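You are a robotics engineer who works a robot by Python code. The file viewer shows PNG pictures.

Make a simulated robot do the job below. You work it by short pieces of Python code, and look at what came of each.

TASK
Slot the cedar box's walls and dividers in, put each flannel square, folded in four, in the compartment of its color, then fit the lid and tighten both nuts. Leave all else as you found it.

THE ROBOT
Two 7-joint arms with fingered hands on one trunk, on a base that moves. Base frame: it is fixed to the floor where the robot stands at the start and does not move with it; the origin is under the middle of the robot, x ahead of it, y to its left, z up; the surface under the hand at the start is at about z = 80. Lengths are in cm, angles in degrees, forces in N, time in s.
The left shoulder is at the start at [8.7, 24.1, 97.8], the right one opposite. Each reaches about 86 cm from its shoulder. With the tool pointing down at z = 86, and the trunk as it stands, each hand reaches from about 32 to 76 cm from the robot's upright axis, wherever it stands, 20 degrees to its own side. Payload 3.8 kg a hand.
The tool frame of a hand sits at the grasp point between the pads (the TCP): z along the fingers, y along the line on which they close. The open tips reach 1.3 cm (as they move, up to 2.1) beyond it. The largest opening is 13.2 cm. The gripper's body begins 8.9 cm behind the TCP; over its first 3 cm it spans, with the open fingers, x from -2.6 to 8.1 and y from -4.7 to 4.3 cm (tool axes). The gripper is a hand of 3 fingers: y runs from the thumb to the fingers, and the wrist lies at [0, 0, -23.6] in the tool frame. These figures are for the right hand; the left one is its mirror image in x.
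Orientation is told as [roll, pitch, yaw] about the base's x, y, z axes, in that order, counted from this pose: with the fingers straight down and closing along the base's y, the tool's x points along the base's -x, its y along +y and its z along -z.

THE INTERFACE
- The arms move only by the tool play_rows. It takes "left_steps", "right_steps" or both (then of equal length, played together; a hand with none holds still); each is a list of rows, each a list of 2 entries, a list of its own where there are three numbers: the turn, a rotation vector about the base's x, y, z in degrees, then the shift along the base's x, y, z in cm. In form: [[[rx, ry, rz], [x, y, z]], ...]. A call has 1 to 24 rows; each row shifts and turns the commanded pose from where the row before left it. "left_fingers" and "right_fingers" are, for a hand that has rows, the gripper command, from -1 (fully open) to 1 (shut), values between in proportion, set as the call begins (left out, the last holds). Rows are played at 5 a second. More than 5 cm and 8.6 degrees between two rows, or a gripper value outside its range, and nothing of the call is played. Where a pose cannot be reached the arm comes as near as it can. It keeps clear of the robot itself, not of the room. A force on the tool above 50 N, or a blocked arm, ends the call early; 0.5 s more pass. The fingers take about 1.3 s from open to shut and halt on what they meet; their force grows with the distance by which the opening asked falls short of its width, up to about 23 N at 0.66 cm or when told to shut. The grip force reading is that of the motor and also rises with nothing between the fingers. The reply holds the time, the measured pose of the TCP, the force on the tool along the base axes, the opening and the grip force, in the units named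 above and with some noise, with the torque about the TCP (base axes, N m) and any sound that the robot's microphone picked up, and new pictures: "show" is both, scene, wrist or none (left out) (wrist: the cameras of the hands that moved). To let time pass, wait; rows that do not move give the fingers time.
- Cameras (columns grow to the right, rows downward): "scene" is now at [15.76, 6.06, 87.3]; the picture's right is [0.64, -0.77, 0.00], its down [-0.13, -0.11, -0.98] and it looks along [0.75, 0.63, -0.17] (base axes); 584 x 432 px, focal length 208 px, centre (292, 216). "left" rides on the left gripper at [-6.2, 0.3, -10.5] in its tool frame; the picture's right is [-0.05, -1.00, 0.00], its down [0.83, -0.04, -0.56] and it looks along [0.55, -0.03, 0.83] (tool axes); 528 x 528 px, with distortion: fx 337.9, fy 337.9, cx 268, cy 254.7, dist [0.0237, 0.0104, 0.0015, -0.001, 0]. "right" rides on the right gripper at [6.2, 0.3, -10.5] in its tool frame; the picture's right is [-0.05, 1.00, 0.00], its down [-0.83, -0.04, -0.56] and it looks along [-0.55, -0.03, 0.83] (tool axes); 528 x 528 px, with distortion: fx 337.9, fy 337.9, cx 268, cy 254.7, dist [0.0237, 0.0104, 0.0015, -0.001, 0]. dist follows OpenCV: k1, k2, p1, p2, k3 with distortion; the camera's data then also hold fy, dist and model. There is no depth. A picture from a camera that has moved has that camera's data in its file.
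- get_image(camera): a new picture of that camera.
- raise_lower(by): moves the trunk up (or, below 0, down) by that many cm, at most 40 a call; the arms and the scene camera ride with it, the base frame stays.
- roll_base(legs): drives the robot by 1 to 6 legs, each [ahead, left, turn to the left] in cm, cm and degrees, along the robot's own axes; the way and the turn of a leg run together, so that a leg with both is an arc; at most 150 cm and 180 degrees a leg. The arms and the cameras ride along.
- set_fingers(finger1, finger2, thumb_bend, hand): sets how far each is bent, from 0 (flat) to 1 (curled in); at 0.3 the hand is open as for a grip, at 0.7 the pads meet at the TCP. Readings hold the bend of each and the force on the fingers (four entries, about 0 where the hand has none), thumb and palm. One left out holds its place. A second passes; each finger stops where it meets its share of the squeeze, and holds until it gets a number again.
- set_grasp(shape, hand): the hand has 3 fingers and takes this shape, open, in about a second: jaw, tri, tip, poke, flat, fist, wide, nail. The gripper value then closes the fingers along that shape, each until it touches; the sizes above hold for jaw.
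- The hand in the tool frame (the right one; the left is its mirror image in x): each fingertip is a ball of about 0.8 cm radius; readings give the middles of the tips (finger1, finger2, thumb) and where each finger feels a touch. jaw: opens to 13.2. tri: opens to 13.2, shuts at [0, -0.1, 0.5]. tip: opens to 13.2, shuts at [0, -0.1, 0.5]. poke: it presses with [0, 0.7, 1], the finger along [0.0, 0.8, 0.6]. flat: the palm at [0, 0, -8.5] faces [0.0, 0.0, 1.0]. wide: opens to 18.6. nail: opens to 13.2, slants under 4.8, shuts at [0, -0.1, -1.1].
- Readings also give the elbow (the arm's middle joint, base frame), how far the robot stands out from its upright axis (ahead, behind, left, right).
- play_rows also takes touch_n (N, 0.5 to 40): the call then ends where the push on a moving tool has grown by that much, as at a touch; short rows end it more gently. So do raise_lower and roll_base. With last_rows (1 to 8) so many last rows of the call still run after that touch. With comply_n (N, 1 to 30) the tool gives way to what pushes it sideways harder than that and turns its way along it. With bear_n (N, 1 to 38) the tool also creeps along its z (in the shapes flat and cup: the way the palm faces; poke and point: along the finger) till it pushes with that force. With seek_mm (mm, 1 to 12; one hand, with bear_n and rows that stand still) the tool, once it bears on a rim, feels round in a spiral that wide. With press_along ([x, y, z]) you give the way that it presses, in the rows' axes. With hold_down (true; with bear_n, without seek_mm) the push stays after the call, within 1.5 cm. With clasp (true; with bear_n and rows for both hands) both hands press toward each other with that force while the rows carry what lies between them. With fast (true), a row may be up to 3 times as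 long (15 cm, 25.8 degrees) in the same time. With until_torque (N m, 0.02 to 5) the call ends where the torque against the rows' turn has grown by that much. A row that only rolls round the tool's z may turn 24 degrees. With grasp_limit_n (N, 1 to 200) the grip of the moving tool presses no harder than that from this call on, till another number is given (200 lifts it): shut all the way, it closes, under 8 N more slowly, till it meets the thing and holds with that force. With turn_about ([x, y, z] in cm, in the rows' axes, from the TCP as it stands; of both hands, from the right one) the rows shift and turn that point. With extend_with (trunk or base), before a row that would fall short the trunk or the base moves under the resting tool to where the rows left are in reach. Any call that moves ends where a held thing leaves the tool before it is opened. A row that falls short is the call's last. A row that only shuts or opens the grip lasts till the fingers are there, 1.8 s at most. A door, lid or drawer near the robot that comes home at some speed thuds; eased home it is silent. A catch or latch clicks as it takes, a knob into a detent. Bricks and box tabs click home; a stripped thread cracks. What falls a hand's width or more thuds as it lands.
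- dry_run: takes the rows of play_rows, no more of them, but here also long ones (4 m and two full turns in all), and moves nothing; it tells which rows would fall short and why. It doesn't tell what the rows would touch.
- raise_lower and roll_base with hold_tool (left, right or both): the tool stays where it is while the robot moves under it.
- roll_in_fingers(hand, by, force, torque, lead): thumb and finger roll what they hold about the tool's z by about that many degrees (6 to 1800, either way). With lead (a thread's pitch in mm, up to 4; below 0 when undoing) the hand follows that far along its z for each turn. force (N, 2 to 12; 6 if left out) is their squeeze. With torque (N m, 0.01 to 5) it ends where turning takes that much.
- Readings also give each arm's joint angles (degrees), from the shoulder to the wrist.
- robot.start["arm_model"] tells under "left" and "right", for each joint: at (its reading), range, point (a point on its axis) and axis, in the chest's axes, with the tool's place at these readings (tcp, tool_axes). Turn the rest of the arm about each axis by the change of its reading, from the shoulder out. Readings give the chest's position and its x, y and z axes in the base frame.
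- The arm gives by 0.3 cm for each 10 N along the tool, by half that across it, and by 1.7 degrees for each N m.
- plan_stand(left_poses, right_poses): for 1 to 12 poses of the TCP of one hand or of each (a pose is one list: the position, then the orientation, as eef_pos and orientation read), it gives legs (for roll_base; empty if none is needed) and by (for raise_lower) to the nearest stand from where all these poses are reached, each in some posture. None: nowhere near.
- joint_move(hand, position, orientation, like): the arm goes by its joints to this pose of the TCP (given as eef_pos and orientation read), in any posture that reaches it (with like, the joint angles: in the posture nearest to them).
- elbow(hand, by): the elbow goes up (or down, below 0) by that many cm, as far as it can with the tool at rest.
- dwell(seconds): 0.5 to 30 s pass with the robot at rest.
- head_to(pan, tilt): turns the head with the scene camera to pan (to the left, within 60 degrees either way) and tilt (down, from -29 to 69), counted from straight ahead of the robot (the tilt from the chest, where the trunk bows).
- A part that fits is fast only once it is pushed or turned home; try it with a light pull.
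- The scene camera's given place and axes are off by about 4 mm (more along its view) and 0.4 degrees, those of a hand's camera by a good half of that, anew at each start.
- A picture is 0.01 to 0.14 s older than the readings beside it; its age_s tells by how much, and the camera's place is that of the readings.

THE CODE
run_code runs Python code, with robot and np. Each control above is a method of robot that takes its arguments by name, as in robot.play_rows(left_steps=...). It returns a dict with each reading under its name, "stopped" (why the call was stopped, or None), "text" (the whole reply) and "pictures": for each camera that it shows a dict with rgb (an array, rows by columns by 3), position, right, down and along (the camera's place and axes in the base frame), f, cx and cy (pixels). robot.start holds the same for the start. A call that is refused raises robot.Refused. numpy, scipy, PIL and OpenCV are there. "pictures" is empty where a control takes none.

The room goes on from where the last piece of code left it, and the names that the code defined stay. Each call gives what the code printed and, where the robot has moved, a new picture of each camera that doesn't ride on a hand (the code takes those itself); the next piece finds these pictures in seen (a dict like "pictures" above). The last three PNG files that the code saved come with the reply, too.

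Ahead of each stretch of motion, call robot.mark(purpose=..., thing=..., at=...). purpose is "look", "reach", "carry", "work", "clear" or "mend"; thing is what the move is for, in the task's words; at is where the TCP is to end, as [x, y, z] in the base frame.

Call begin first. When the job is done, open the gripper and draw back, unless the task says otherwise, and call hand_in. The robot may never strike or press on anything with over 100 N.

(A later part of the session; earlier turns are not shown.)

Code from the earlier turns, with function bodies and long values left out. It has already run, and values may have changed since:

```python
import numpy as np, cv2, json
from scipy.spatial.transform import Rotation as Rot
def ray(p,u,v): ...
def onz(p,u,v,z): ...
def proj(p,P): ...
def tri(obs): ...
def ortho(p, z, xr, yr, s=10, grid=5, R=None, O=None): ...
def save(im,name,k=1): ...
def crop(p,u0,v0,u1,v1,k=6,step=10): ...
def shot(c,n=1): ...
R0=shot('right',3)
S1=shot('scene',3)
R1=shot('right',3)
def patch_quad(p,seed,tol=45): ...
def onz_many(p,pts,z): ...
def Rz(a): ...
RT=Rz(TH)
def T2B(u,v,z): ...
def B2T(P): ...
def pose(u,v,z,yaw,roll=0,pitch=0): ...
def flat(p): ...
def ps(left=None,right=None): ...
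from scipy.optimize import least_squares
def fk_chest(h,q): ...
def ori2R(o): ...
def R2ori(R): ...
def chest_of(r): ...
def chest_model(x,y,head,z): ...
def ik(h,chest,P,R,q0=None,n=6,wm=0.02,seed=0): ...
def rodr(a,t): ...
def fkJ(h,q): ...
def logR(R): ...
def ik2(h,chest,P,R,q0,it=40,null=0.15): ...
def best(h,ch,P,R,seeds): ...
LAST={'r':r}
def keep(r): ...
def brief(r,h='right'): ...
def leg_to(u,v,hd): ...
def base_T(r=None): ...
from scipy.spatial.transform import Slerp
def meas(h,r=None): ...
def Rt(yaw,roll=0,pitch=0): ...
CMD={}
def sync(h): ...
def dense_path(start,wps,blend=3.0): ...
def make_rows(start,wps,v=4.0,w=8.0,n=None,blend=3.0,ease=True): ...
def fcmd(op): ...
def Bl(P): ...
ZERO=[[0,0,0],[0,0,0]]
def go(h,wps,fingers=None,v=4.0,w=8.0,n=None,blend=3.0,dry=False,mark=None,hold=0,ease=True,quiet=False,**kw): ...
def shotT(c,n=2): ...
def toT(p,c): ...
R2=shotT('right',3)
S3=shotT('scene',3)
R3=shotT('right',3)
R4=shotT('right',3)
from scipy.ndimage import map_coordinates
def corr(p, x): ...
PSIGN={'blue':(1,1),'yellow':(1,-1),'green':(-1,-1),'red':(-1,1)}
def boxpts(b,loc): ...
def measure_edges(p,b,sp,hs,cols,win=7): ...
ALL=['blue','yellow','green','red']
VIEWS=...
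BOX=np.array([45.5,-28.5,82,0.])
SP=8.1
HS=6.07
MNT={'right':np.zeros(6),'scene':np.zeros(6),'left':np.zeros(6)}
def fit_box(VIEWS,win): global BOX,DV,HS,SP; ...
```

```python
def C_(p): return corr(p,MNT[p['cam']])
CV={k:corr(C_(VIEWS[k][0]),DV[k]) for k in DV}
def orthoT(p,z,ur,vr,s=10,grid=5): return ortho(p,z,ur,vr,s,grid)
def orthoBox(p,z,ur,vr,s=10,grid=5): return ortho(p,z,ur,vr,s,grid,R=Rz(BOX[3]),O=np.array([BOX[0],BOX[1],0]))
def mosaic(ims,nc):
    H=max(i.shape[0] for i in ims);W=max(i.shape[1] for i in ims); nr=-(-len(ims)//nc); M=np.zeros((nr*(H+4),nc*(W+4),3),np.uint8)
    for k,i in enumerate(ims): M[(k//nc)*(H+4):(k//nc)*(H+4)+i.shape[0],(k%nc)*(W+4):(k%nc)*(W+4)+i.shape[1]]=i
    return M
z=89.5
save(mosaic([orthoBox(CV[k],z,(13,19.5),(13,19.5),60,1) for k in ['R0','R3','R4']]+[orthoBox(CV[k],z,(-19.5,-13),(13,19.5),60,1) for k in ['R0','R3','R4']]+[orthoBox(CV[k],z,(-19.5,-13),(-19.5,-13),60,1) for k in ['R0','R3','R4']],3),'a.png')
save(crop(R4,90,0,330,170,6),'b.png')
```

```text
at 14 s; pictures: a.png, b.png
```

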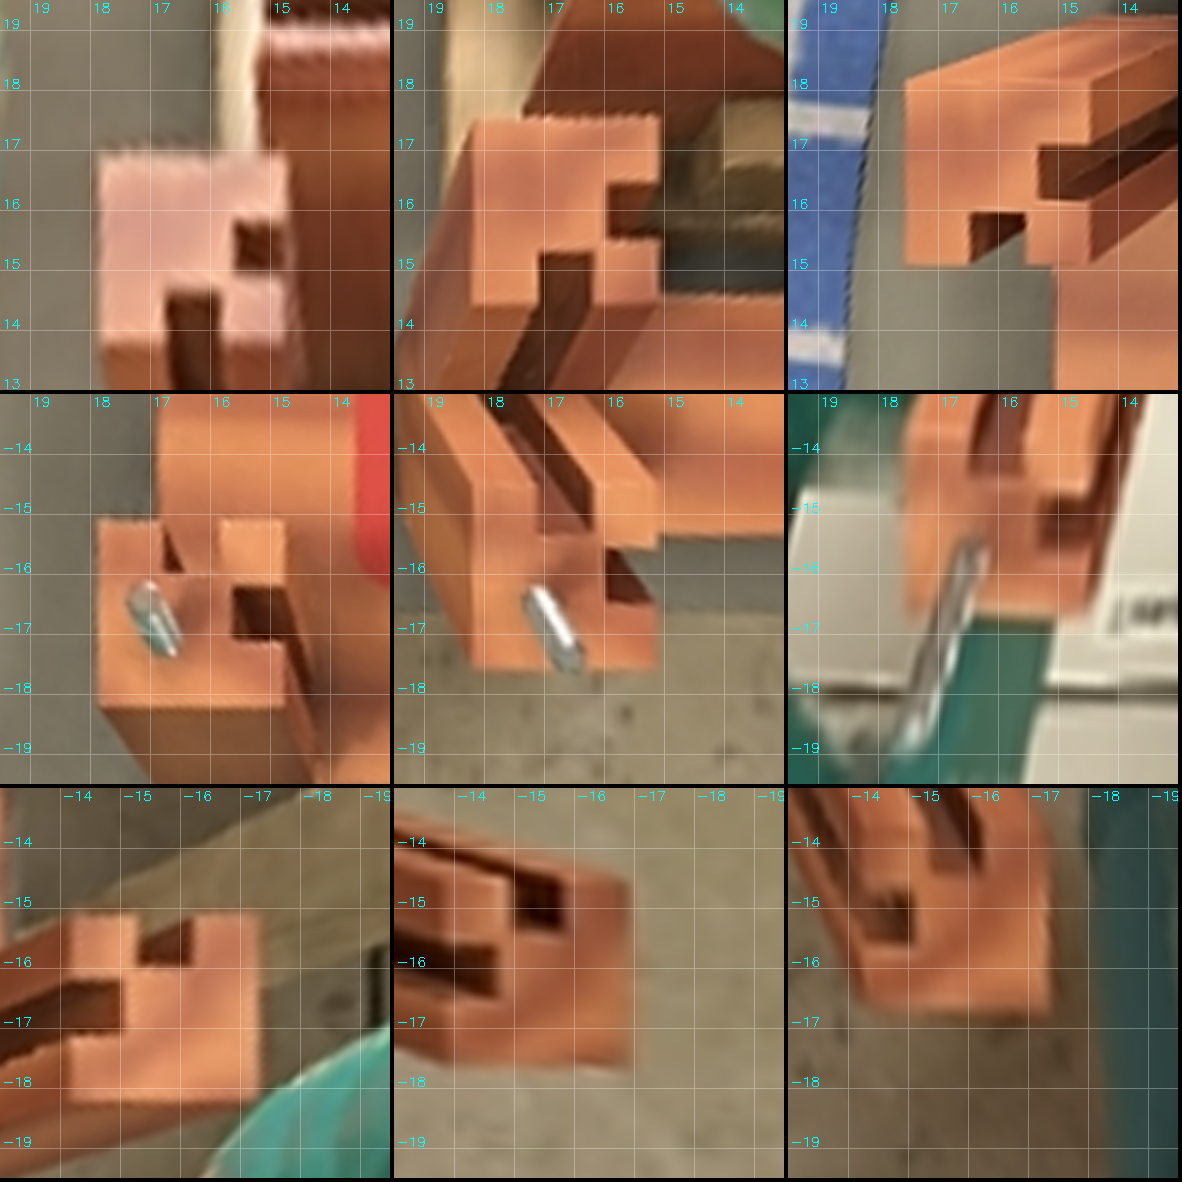

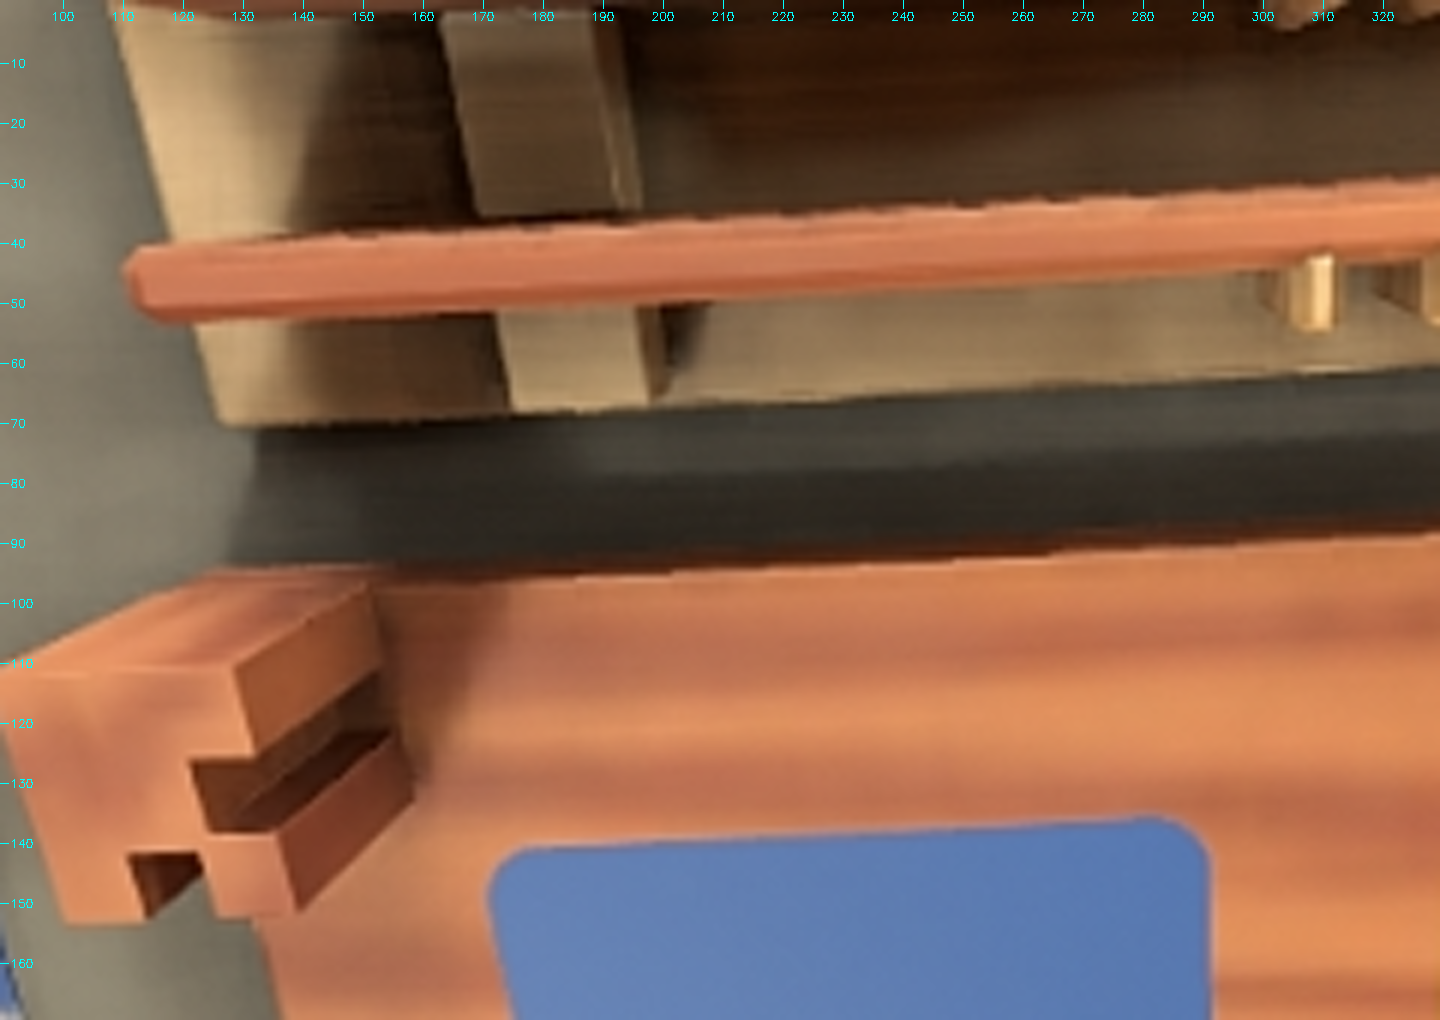

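```python
z=88.65
save(mosaic([orthoBox(CV[k],z,(14,19),(14,19),70,.5) for k in ['R0','R3','R4']]+[orthoBox(CV[k],z,(-19,-14),(14,19),70,.5) for k in ['R0','R3','R4']]+[orthoBox(CV[k],z,(-19,-14),(-19,-14),70,.5) for k in ['R0','R3','R4']],3),'a.png')
z=87.7
save(mosaic([orthoT(CV[k],z,(63,85),(-47,-10),30,1) for k in ['R0','R4']],1),'b.png')
```

```text
at 14 s; pictures: a.png, b.png
```

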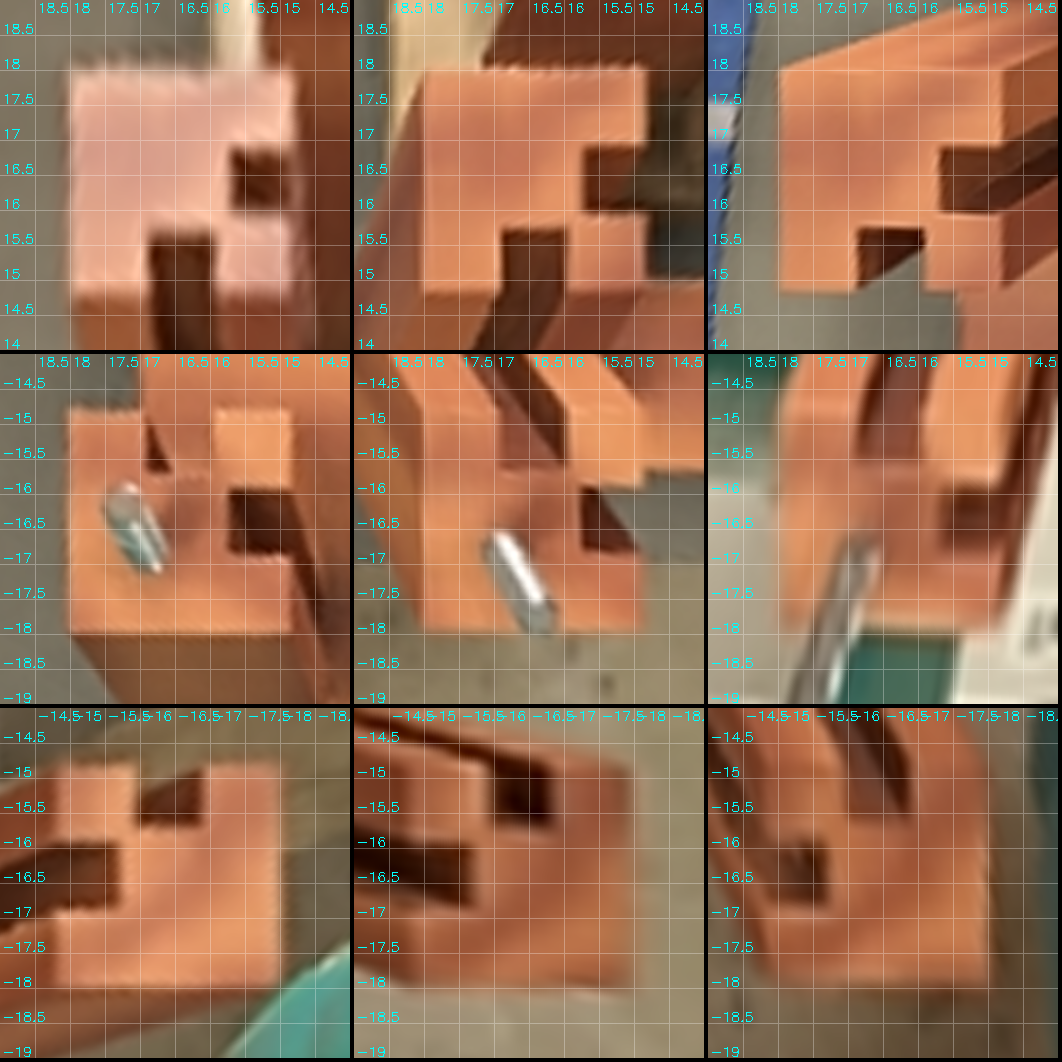

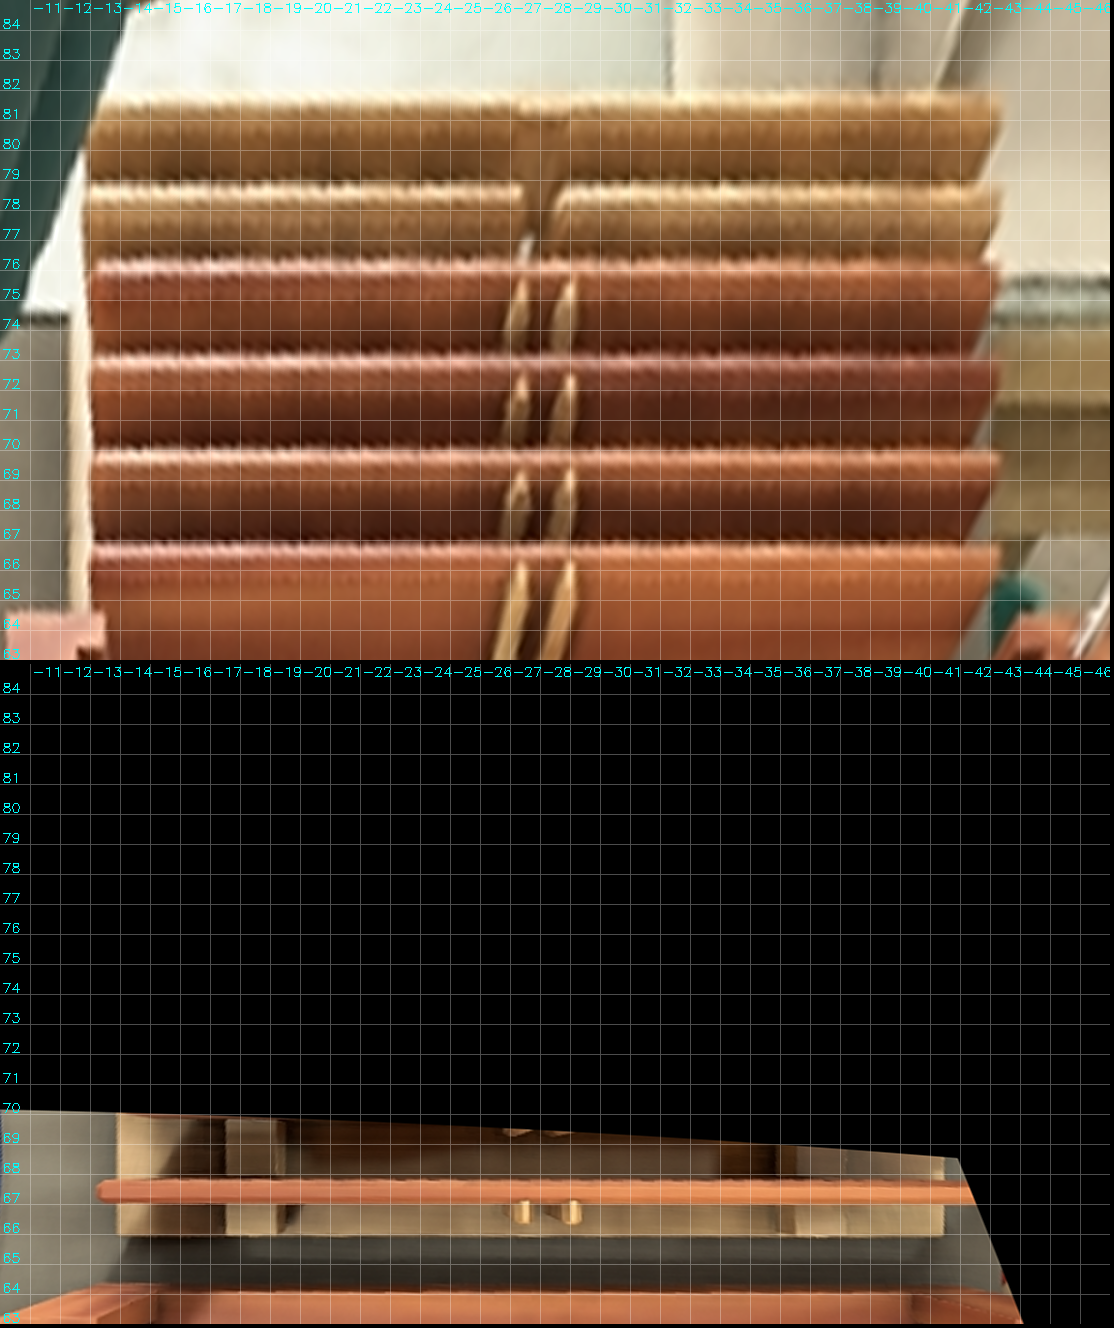

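```python
go('right',[((66.5,-24.3,98),Rt(110)),((67.4,-24.3,92),Rt(90))],fingers=fcmd(1.7),mark=('reach','first wall of the cedar box'))
print(LAST['r']['right_fingertips'],LAST['r']['right_bend'])
R5=shotT('right',3);S5=shotT('scene',3)
save(R5['rgb'],'a.png',2);save(crop(S5,190,60,330,230,7),'b.png')
save(orthoT(C_(R5),87.15,(58,85),(-28,-8),35,1),'c.png')
```

```text
t=17.0 right T-pos [ 67.39 -24.3   92.17] T-ori [ 0.2  0.3 90. ] F [ 0.2 -0.6 -0.1] Tq [-0.02 -0.   -0.02] open 1.6 grip 0.1 q [102.8, 47.9, -114.1, 43.9, -54.6, 73.1, 8.5] stopped None
   >> right joints allow a turn about the tool's z of: [170.0, -180.0]
[[1.21, 1.55, 0.58], [-1.17, 1.53, 0.54], [0.01, -1.69, 0.45]] [0.65, 0.65, 0.64]
at 17 s; pictures: scene, a.png, b.png, c.png
```

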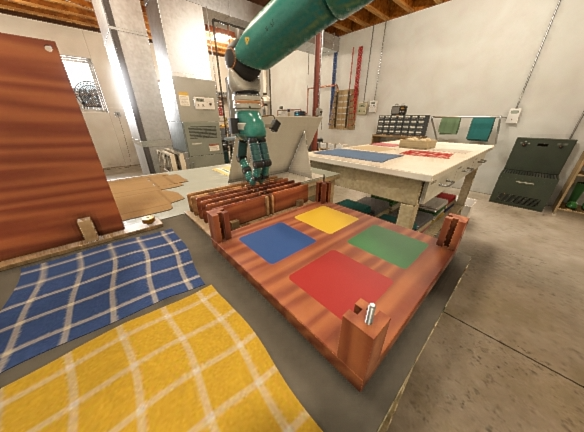

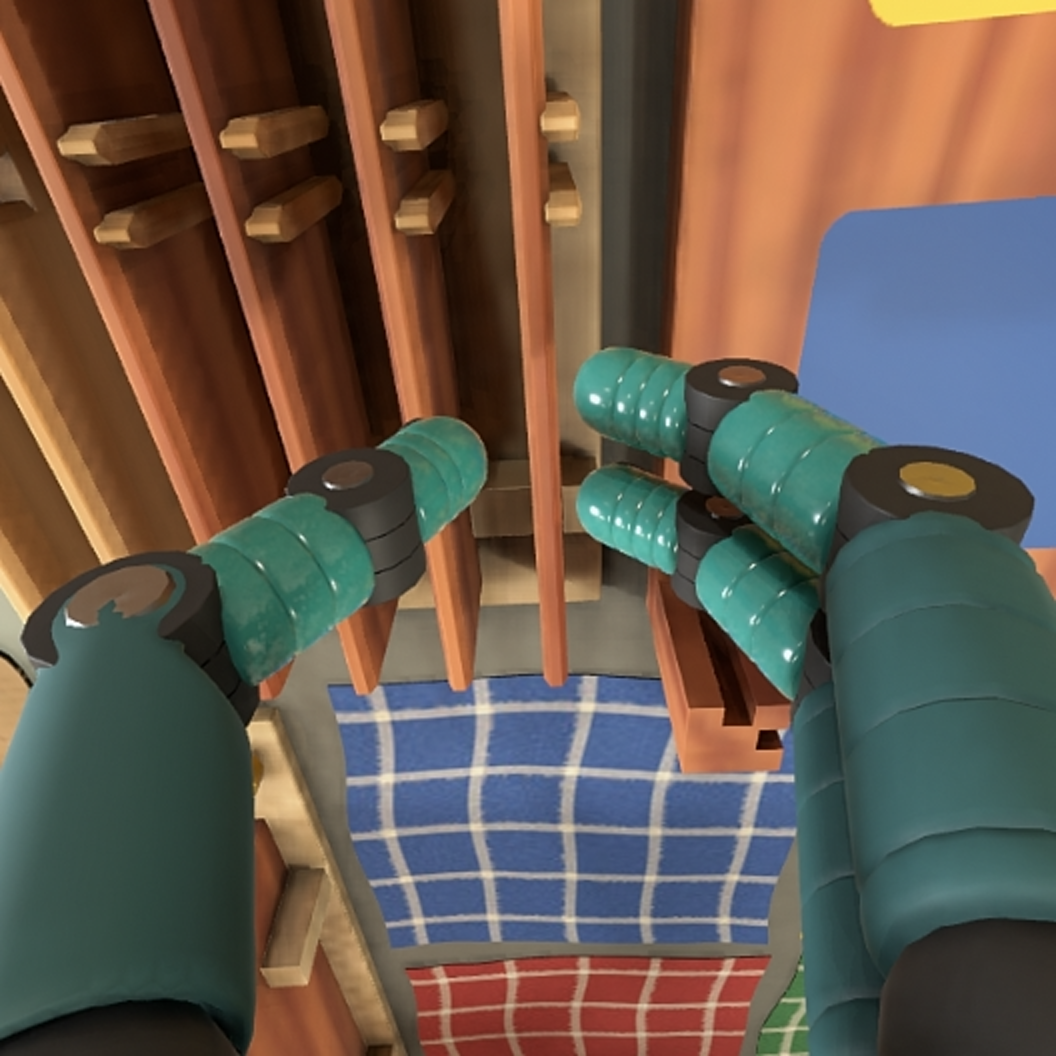

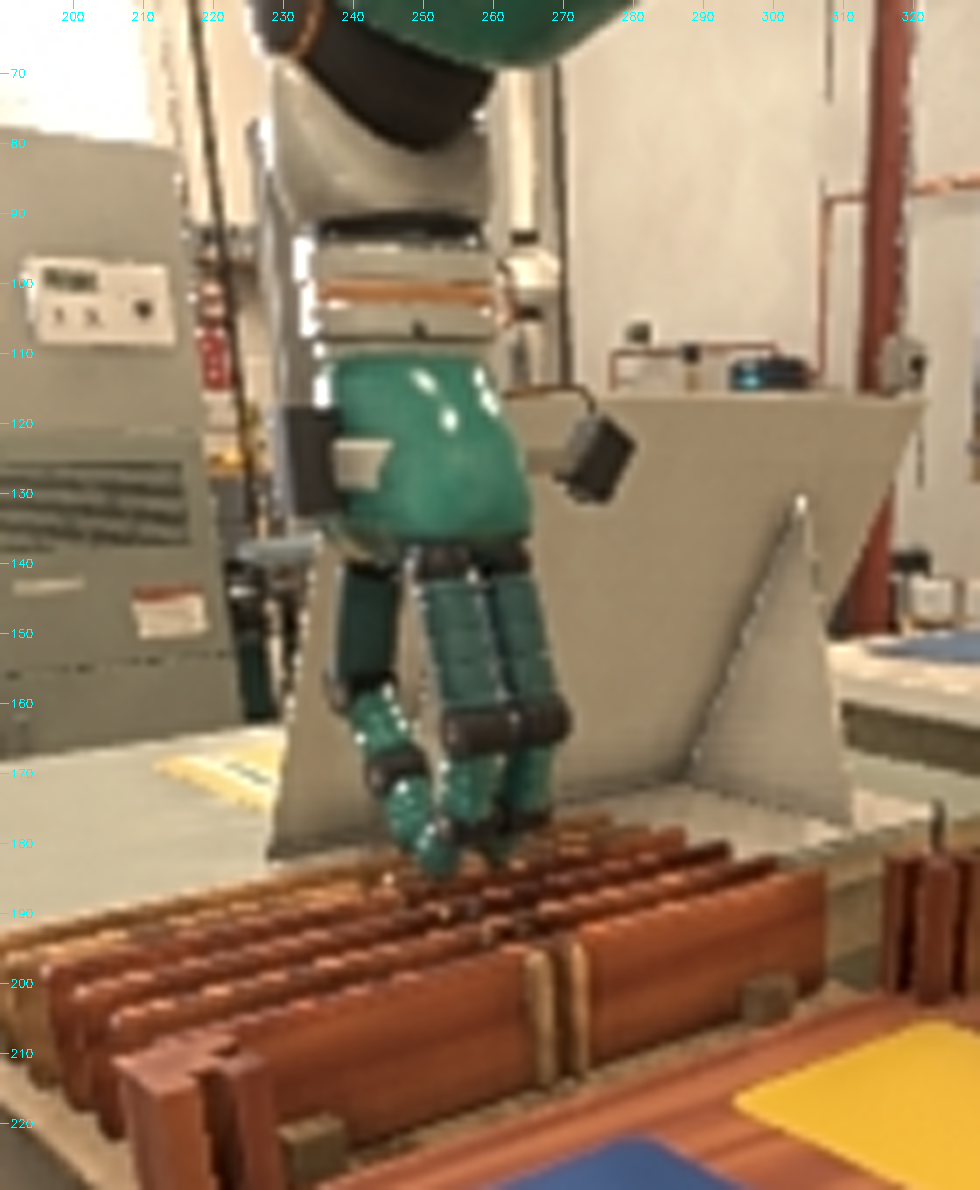

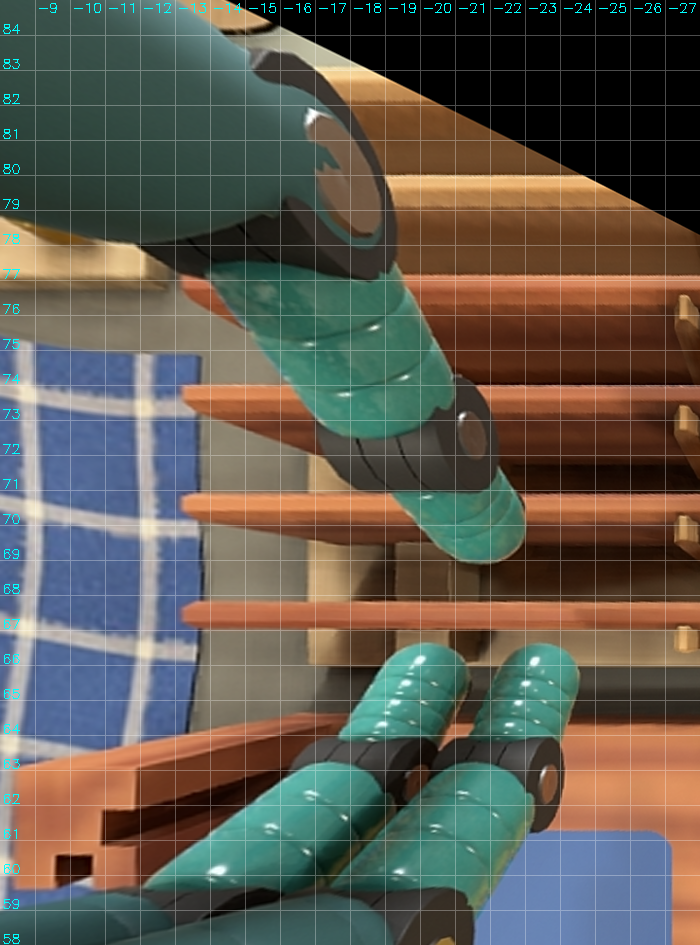

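```python
def camtool(p,h=None):
    h=h or p['cam']; P,R=meas(h,p['r']); q=dict(C_(p))
    q['position']=R.T@(q['position']-P)
    for k in ['right','down','along']: q[k]=R.T@q[k]
    return q
def onplane(p,u,v,n,d):
    r=ray(p,u,v); o=np.array(p['position']); n=np.array(n,float); return o+r*(d-o@n)/(r@n)
ct=camtool(R5); print({k:np.round(ct[k],3) for k in ['position','right','down','along']})
print('thumb dist joint',onplane(ct,174,236.5,[1,0,0],0.9),'mid',onplane(ct,59,295,[1,0,0],1.05))
print('f1 dist joint',onplane(ct,371,187,[1,0,0],2.1),'mid',onplane(ct,469,240,[1,0,0],2.25))
im=cv2.resize(R5['rgb'],None,fx=2,fy=2)
for t in LAST['r']['right_fingertips']:
    uv=proj(ct,np.array(t)); rad=0.8*337.9/np.linalg.norm(np.array(t)-ct['position'])
    cv2.circle(im,tuple(int(x) for x in (uv+.5)*2),int(rad*2),(255,255,0),1)
save(im[250:750,200:900],'a.png',2)
print(tri([(C_(R5),278.5,342.3),(CV['R4'],110.5,46)]))
```

```text
{'position': array([  5.931,   0.2  , -10.199]), 'right': array([-0.055,  0.999, -0.001]), 'down': array([-0.83 , -0.046, -0.556]), 'along': array([-0.556, -0.029,  0.831])}
thumb dist joint [ 0.9        -2.88274316 -1.45928553] mid [ 1.05       -4.87649682 -4.15997858]
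f1 dist joint [ 2.1         2.87701211 -1.31600201] mid [ 2.25        3.95147014 -4.49749852]
(array([ 67.44225368, -12.8664751 ,  86.82697843]), [array([-0.6, -0. ]), array([0.1, 0.6])])
at 17 s; pictures: a.png
```

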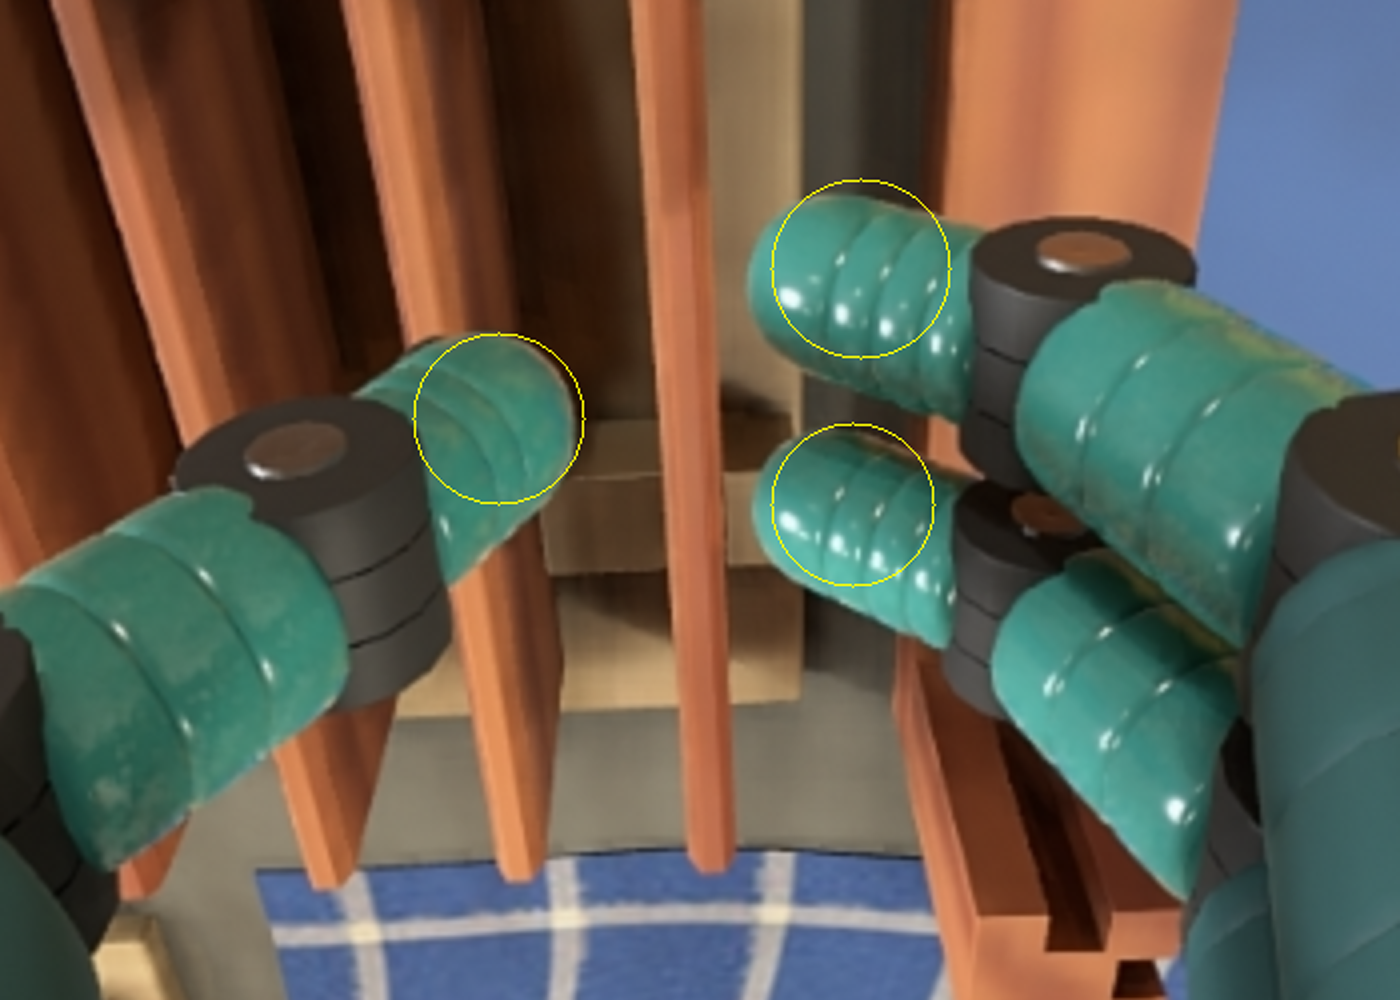

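```python
r=go('right',[((67.36,-24.3,86.65),Rt(90))],fingers=fcmd(1.25),v=1.2,mark=('reach','first wall of the cedar box'),touch_n=4,show='wrist')
p=toT(r['pictures']['right'],'right'); P,R=meas('right')
print('mount',R.T@(p['position']-P),[np.round(R.T@p[k],4) for k in ['right','down','along']])
print(r['right_fingertips'],r['right_finger forces'])
R6=shotT('right',3);S6=shotT('scene',3)
print(R6['position'],p['position'])
save(R6['rgb'],'a.png',2);save(crop(S6,190,100,330,230,7),'b.png')
```

```text
t=19.5 right T-pos [ 67.37 -24.24  86.6 ] T-ori [ 0.3  0.1 90.1] F [-0.   0.1 -0.5] Tq [-0.03  0.01  0.02] open 1.14 grip 0.0 q [97.2, 44.9, -113.3, 40.6, -55.0, 69.2, 7.4] stopped None
   >> right joints allow a turn about the tool's z of: [170.0, -180.0]
mount [  6.29756481   0.18034968 -10.54822504] [array([-0.0521,  0.9986,  0.0029]), array([-0.8308, -0.0416, -0.555 ]), array([-0.5541, -0.0314,  0.8319])]
[[1.21, 1.38, 0.58], [-1.26, 1.38, 0.6], [-0.01, -1.52, 0.39]] [0.1, 0.1, 0.0, 0.0, 0.0, 0.1]
[ 67.258634   -30.52204699  97.16      ] [ 67.258634   -30.52204699  97.16      ]
at 19 s; pictures: scene, a.png, b.png
```

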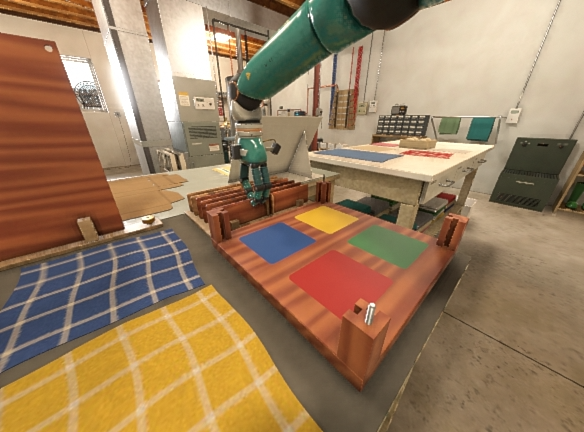

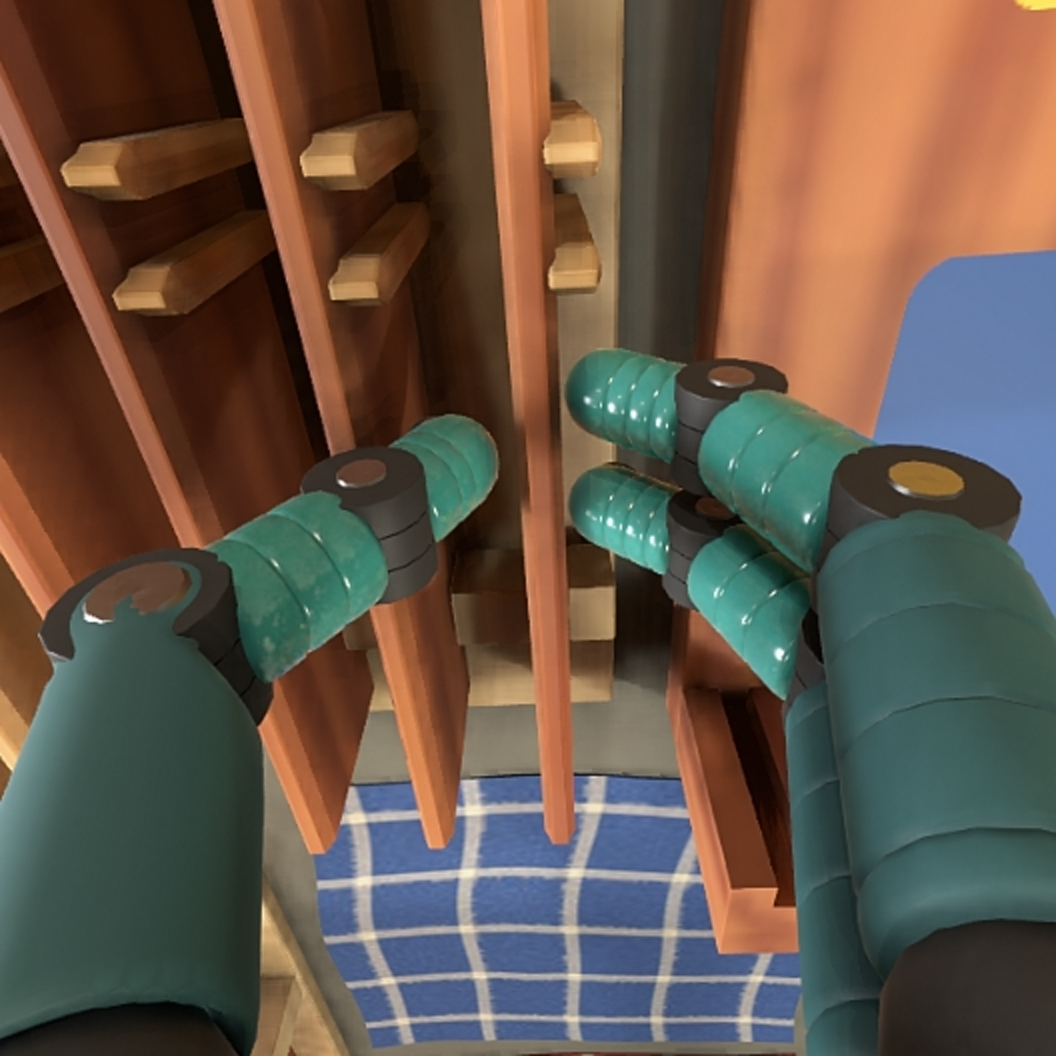

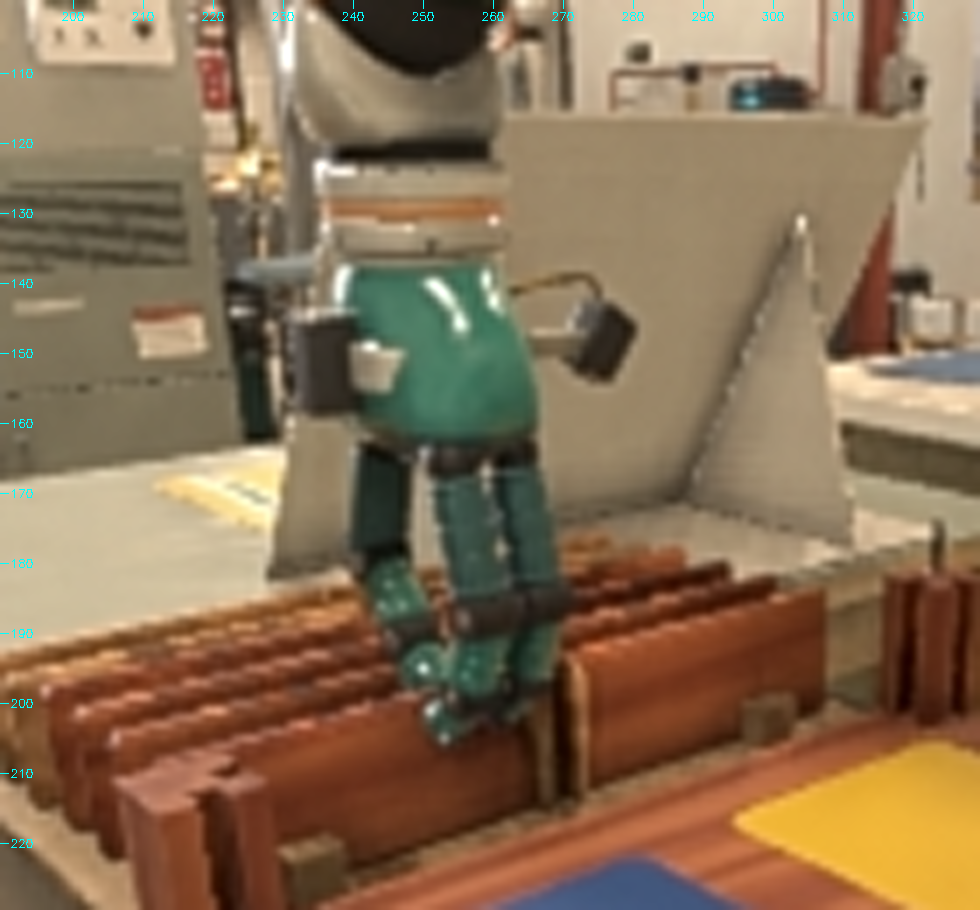

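```python
ims=[]
for z in [87.0,87.4]:
    ims+=[orthoT(p,z,(65.5,75),(-15.5,-11.5),50,.5) for p in [CV['R4'],C_(R5),C_(R6)]]+[orthoT(p,z,(65.5,75),(-30.5,-26.5),50,.5) for p in [CV['R4'],C_(R5),C_(R6)]]
save(mosaic(ims,6),'a.png')
```

```text
at 19 s; pictures: a.png
```

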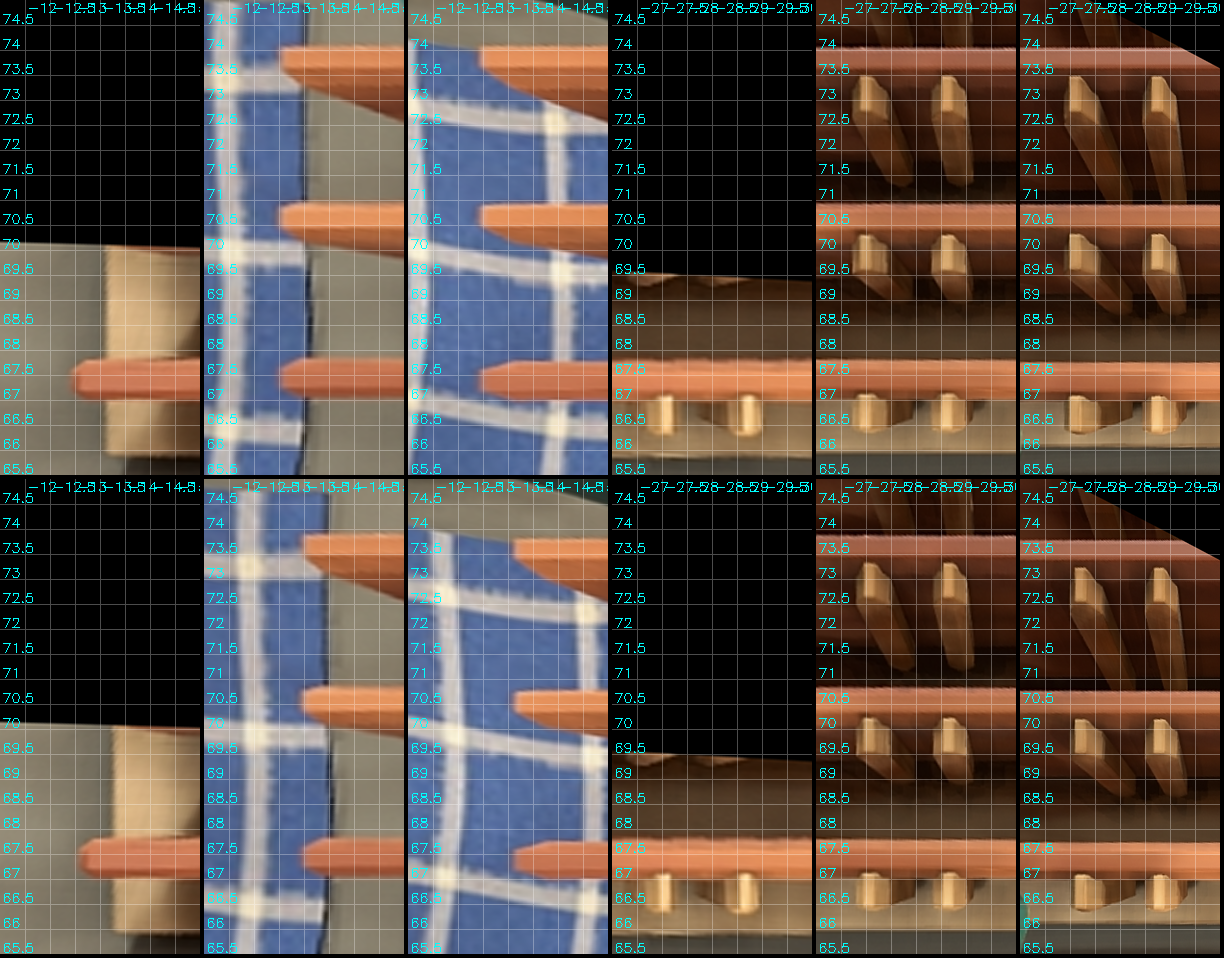

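```python
MOUNTS={'right':[],'left':[]}
def log_mount(r,h):
    p=toT(r['pictures'][h],h); P,R=meas(h,r); MOUNTS[h].append(np.r_[R.T@(p['position']-P),R.T@p['right'],R.T@p['down'],R.T@p['along']])
log_mount(r,'right')
r=go('right',[((67.38,-24.3,86.35),Rt(90))],fingers=1,n=2,hold=2,mark=('reach','first wall of the cedar box'),show='wrist');log_mount(r,'right')
print(r['right_fingertips'],r['right_finger forces'])
R7=shotT('right',3)
if 0.35<r['right_opening']<1.0:
    r=go('right',[((67.38,-24.3,90),Rt(90)),((66,-24.3,97.5),Rt(90))],v=3,mark=('carry','first wall of the cedar box'),show='wrist');log_mount(r,'right')
    print(r['right_fingertips'],r['right_finger forces'])
R8=shotT('right',3);S8=shotT('scene',3)
save(R7['rgb'],'a.png',2);save(R8['rgb'],'b.png',2);save(crop(S8,170,100,350,240,7),'c.png')
```

```text
t=20.5 right T-pos [ 67.46 -24.27  86.5 ] T-ori [ 0.3  0.1 90.1] F [-0.9  0.7  0.7] Tq [-0.    0.04  0.03] open 0.45 grip 22.7 q [96.8, 44.6, -113.2, 40.0, -54.9, 69.2, 7.1] stopped None
   >> right joints allow a turn about the tool's z of: [170.0, -180.0]
[[1.22, 0.96, 0.44], [-1.23, 0.87, 0.43], [-0.01, -1.14, 0.36]] [10.7, 10.7, 0.0, 0.0, 20.2, 0.0]
t=22.0 right T-pos [ 66.03 -24.18  97.46] T-ori [ 0.2  0.  90.1] F [ 0.4 -0.2 -0.5] Tq [-0.    0.01  0.03] open 0.46 grip 22.8 q [110.6, 53.0, -117.1, 52.0, -53.4, 75.3, 11.1] stopped None
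   >> right joints allow a turn about the tool's z of: [170.0, -180.0]
[[1.22, 0.96, 0.44], [-1.23, 0.87, 0.43], [-0.01, -1.01, 0.33]] [10.5, 10.9, 0.1, 0.1, 21.5, 0.0]
at 22 s; pictures: scene, a.png, b.png, c.png
```

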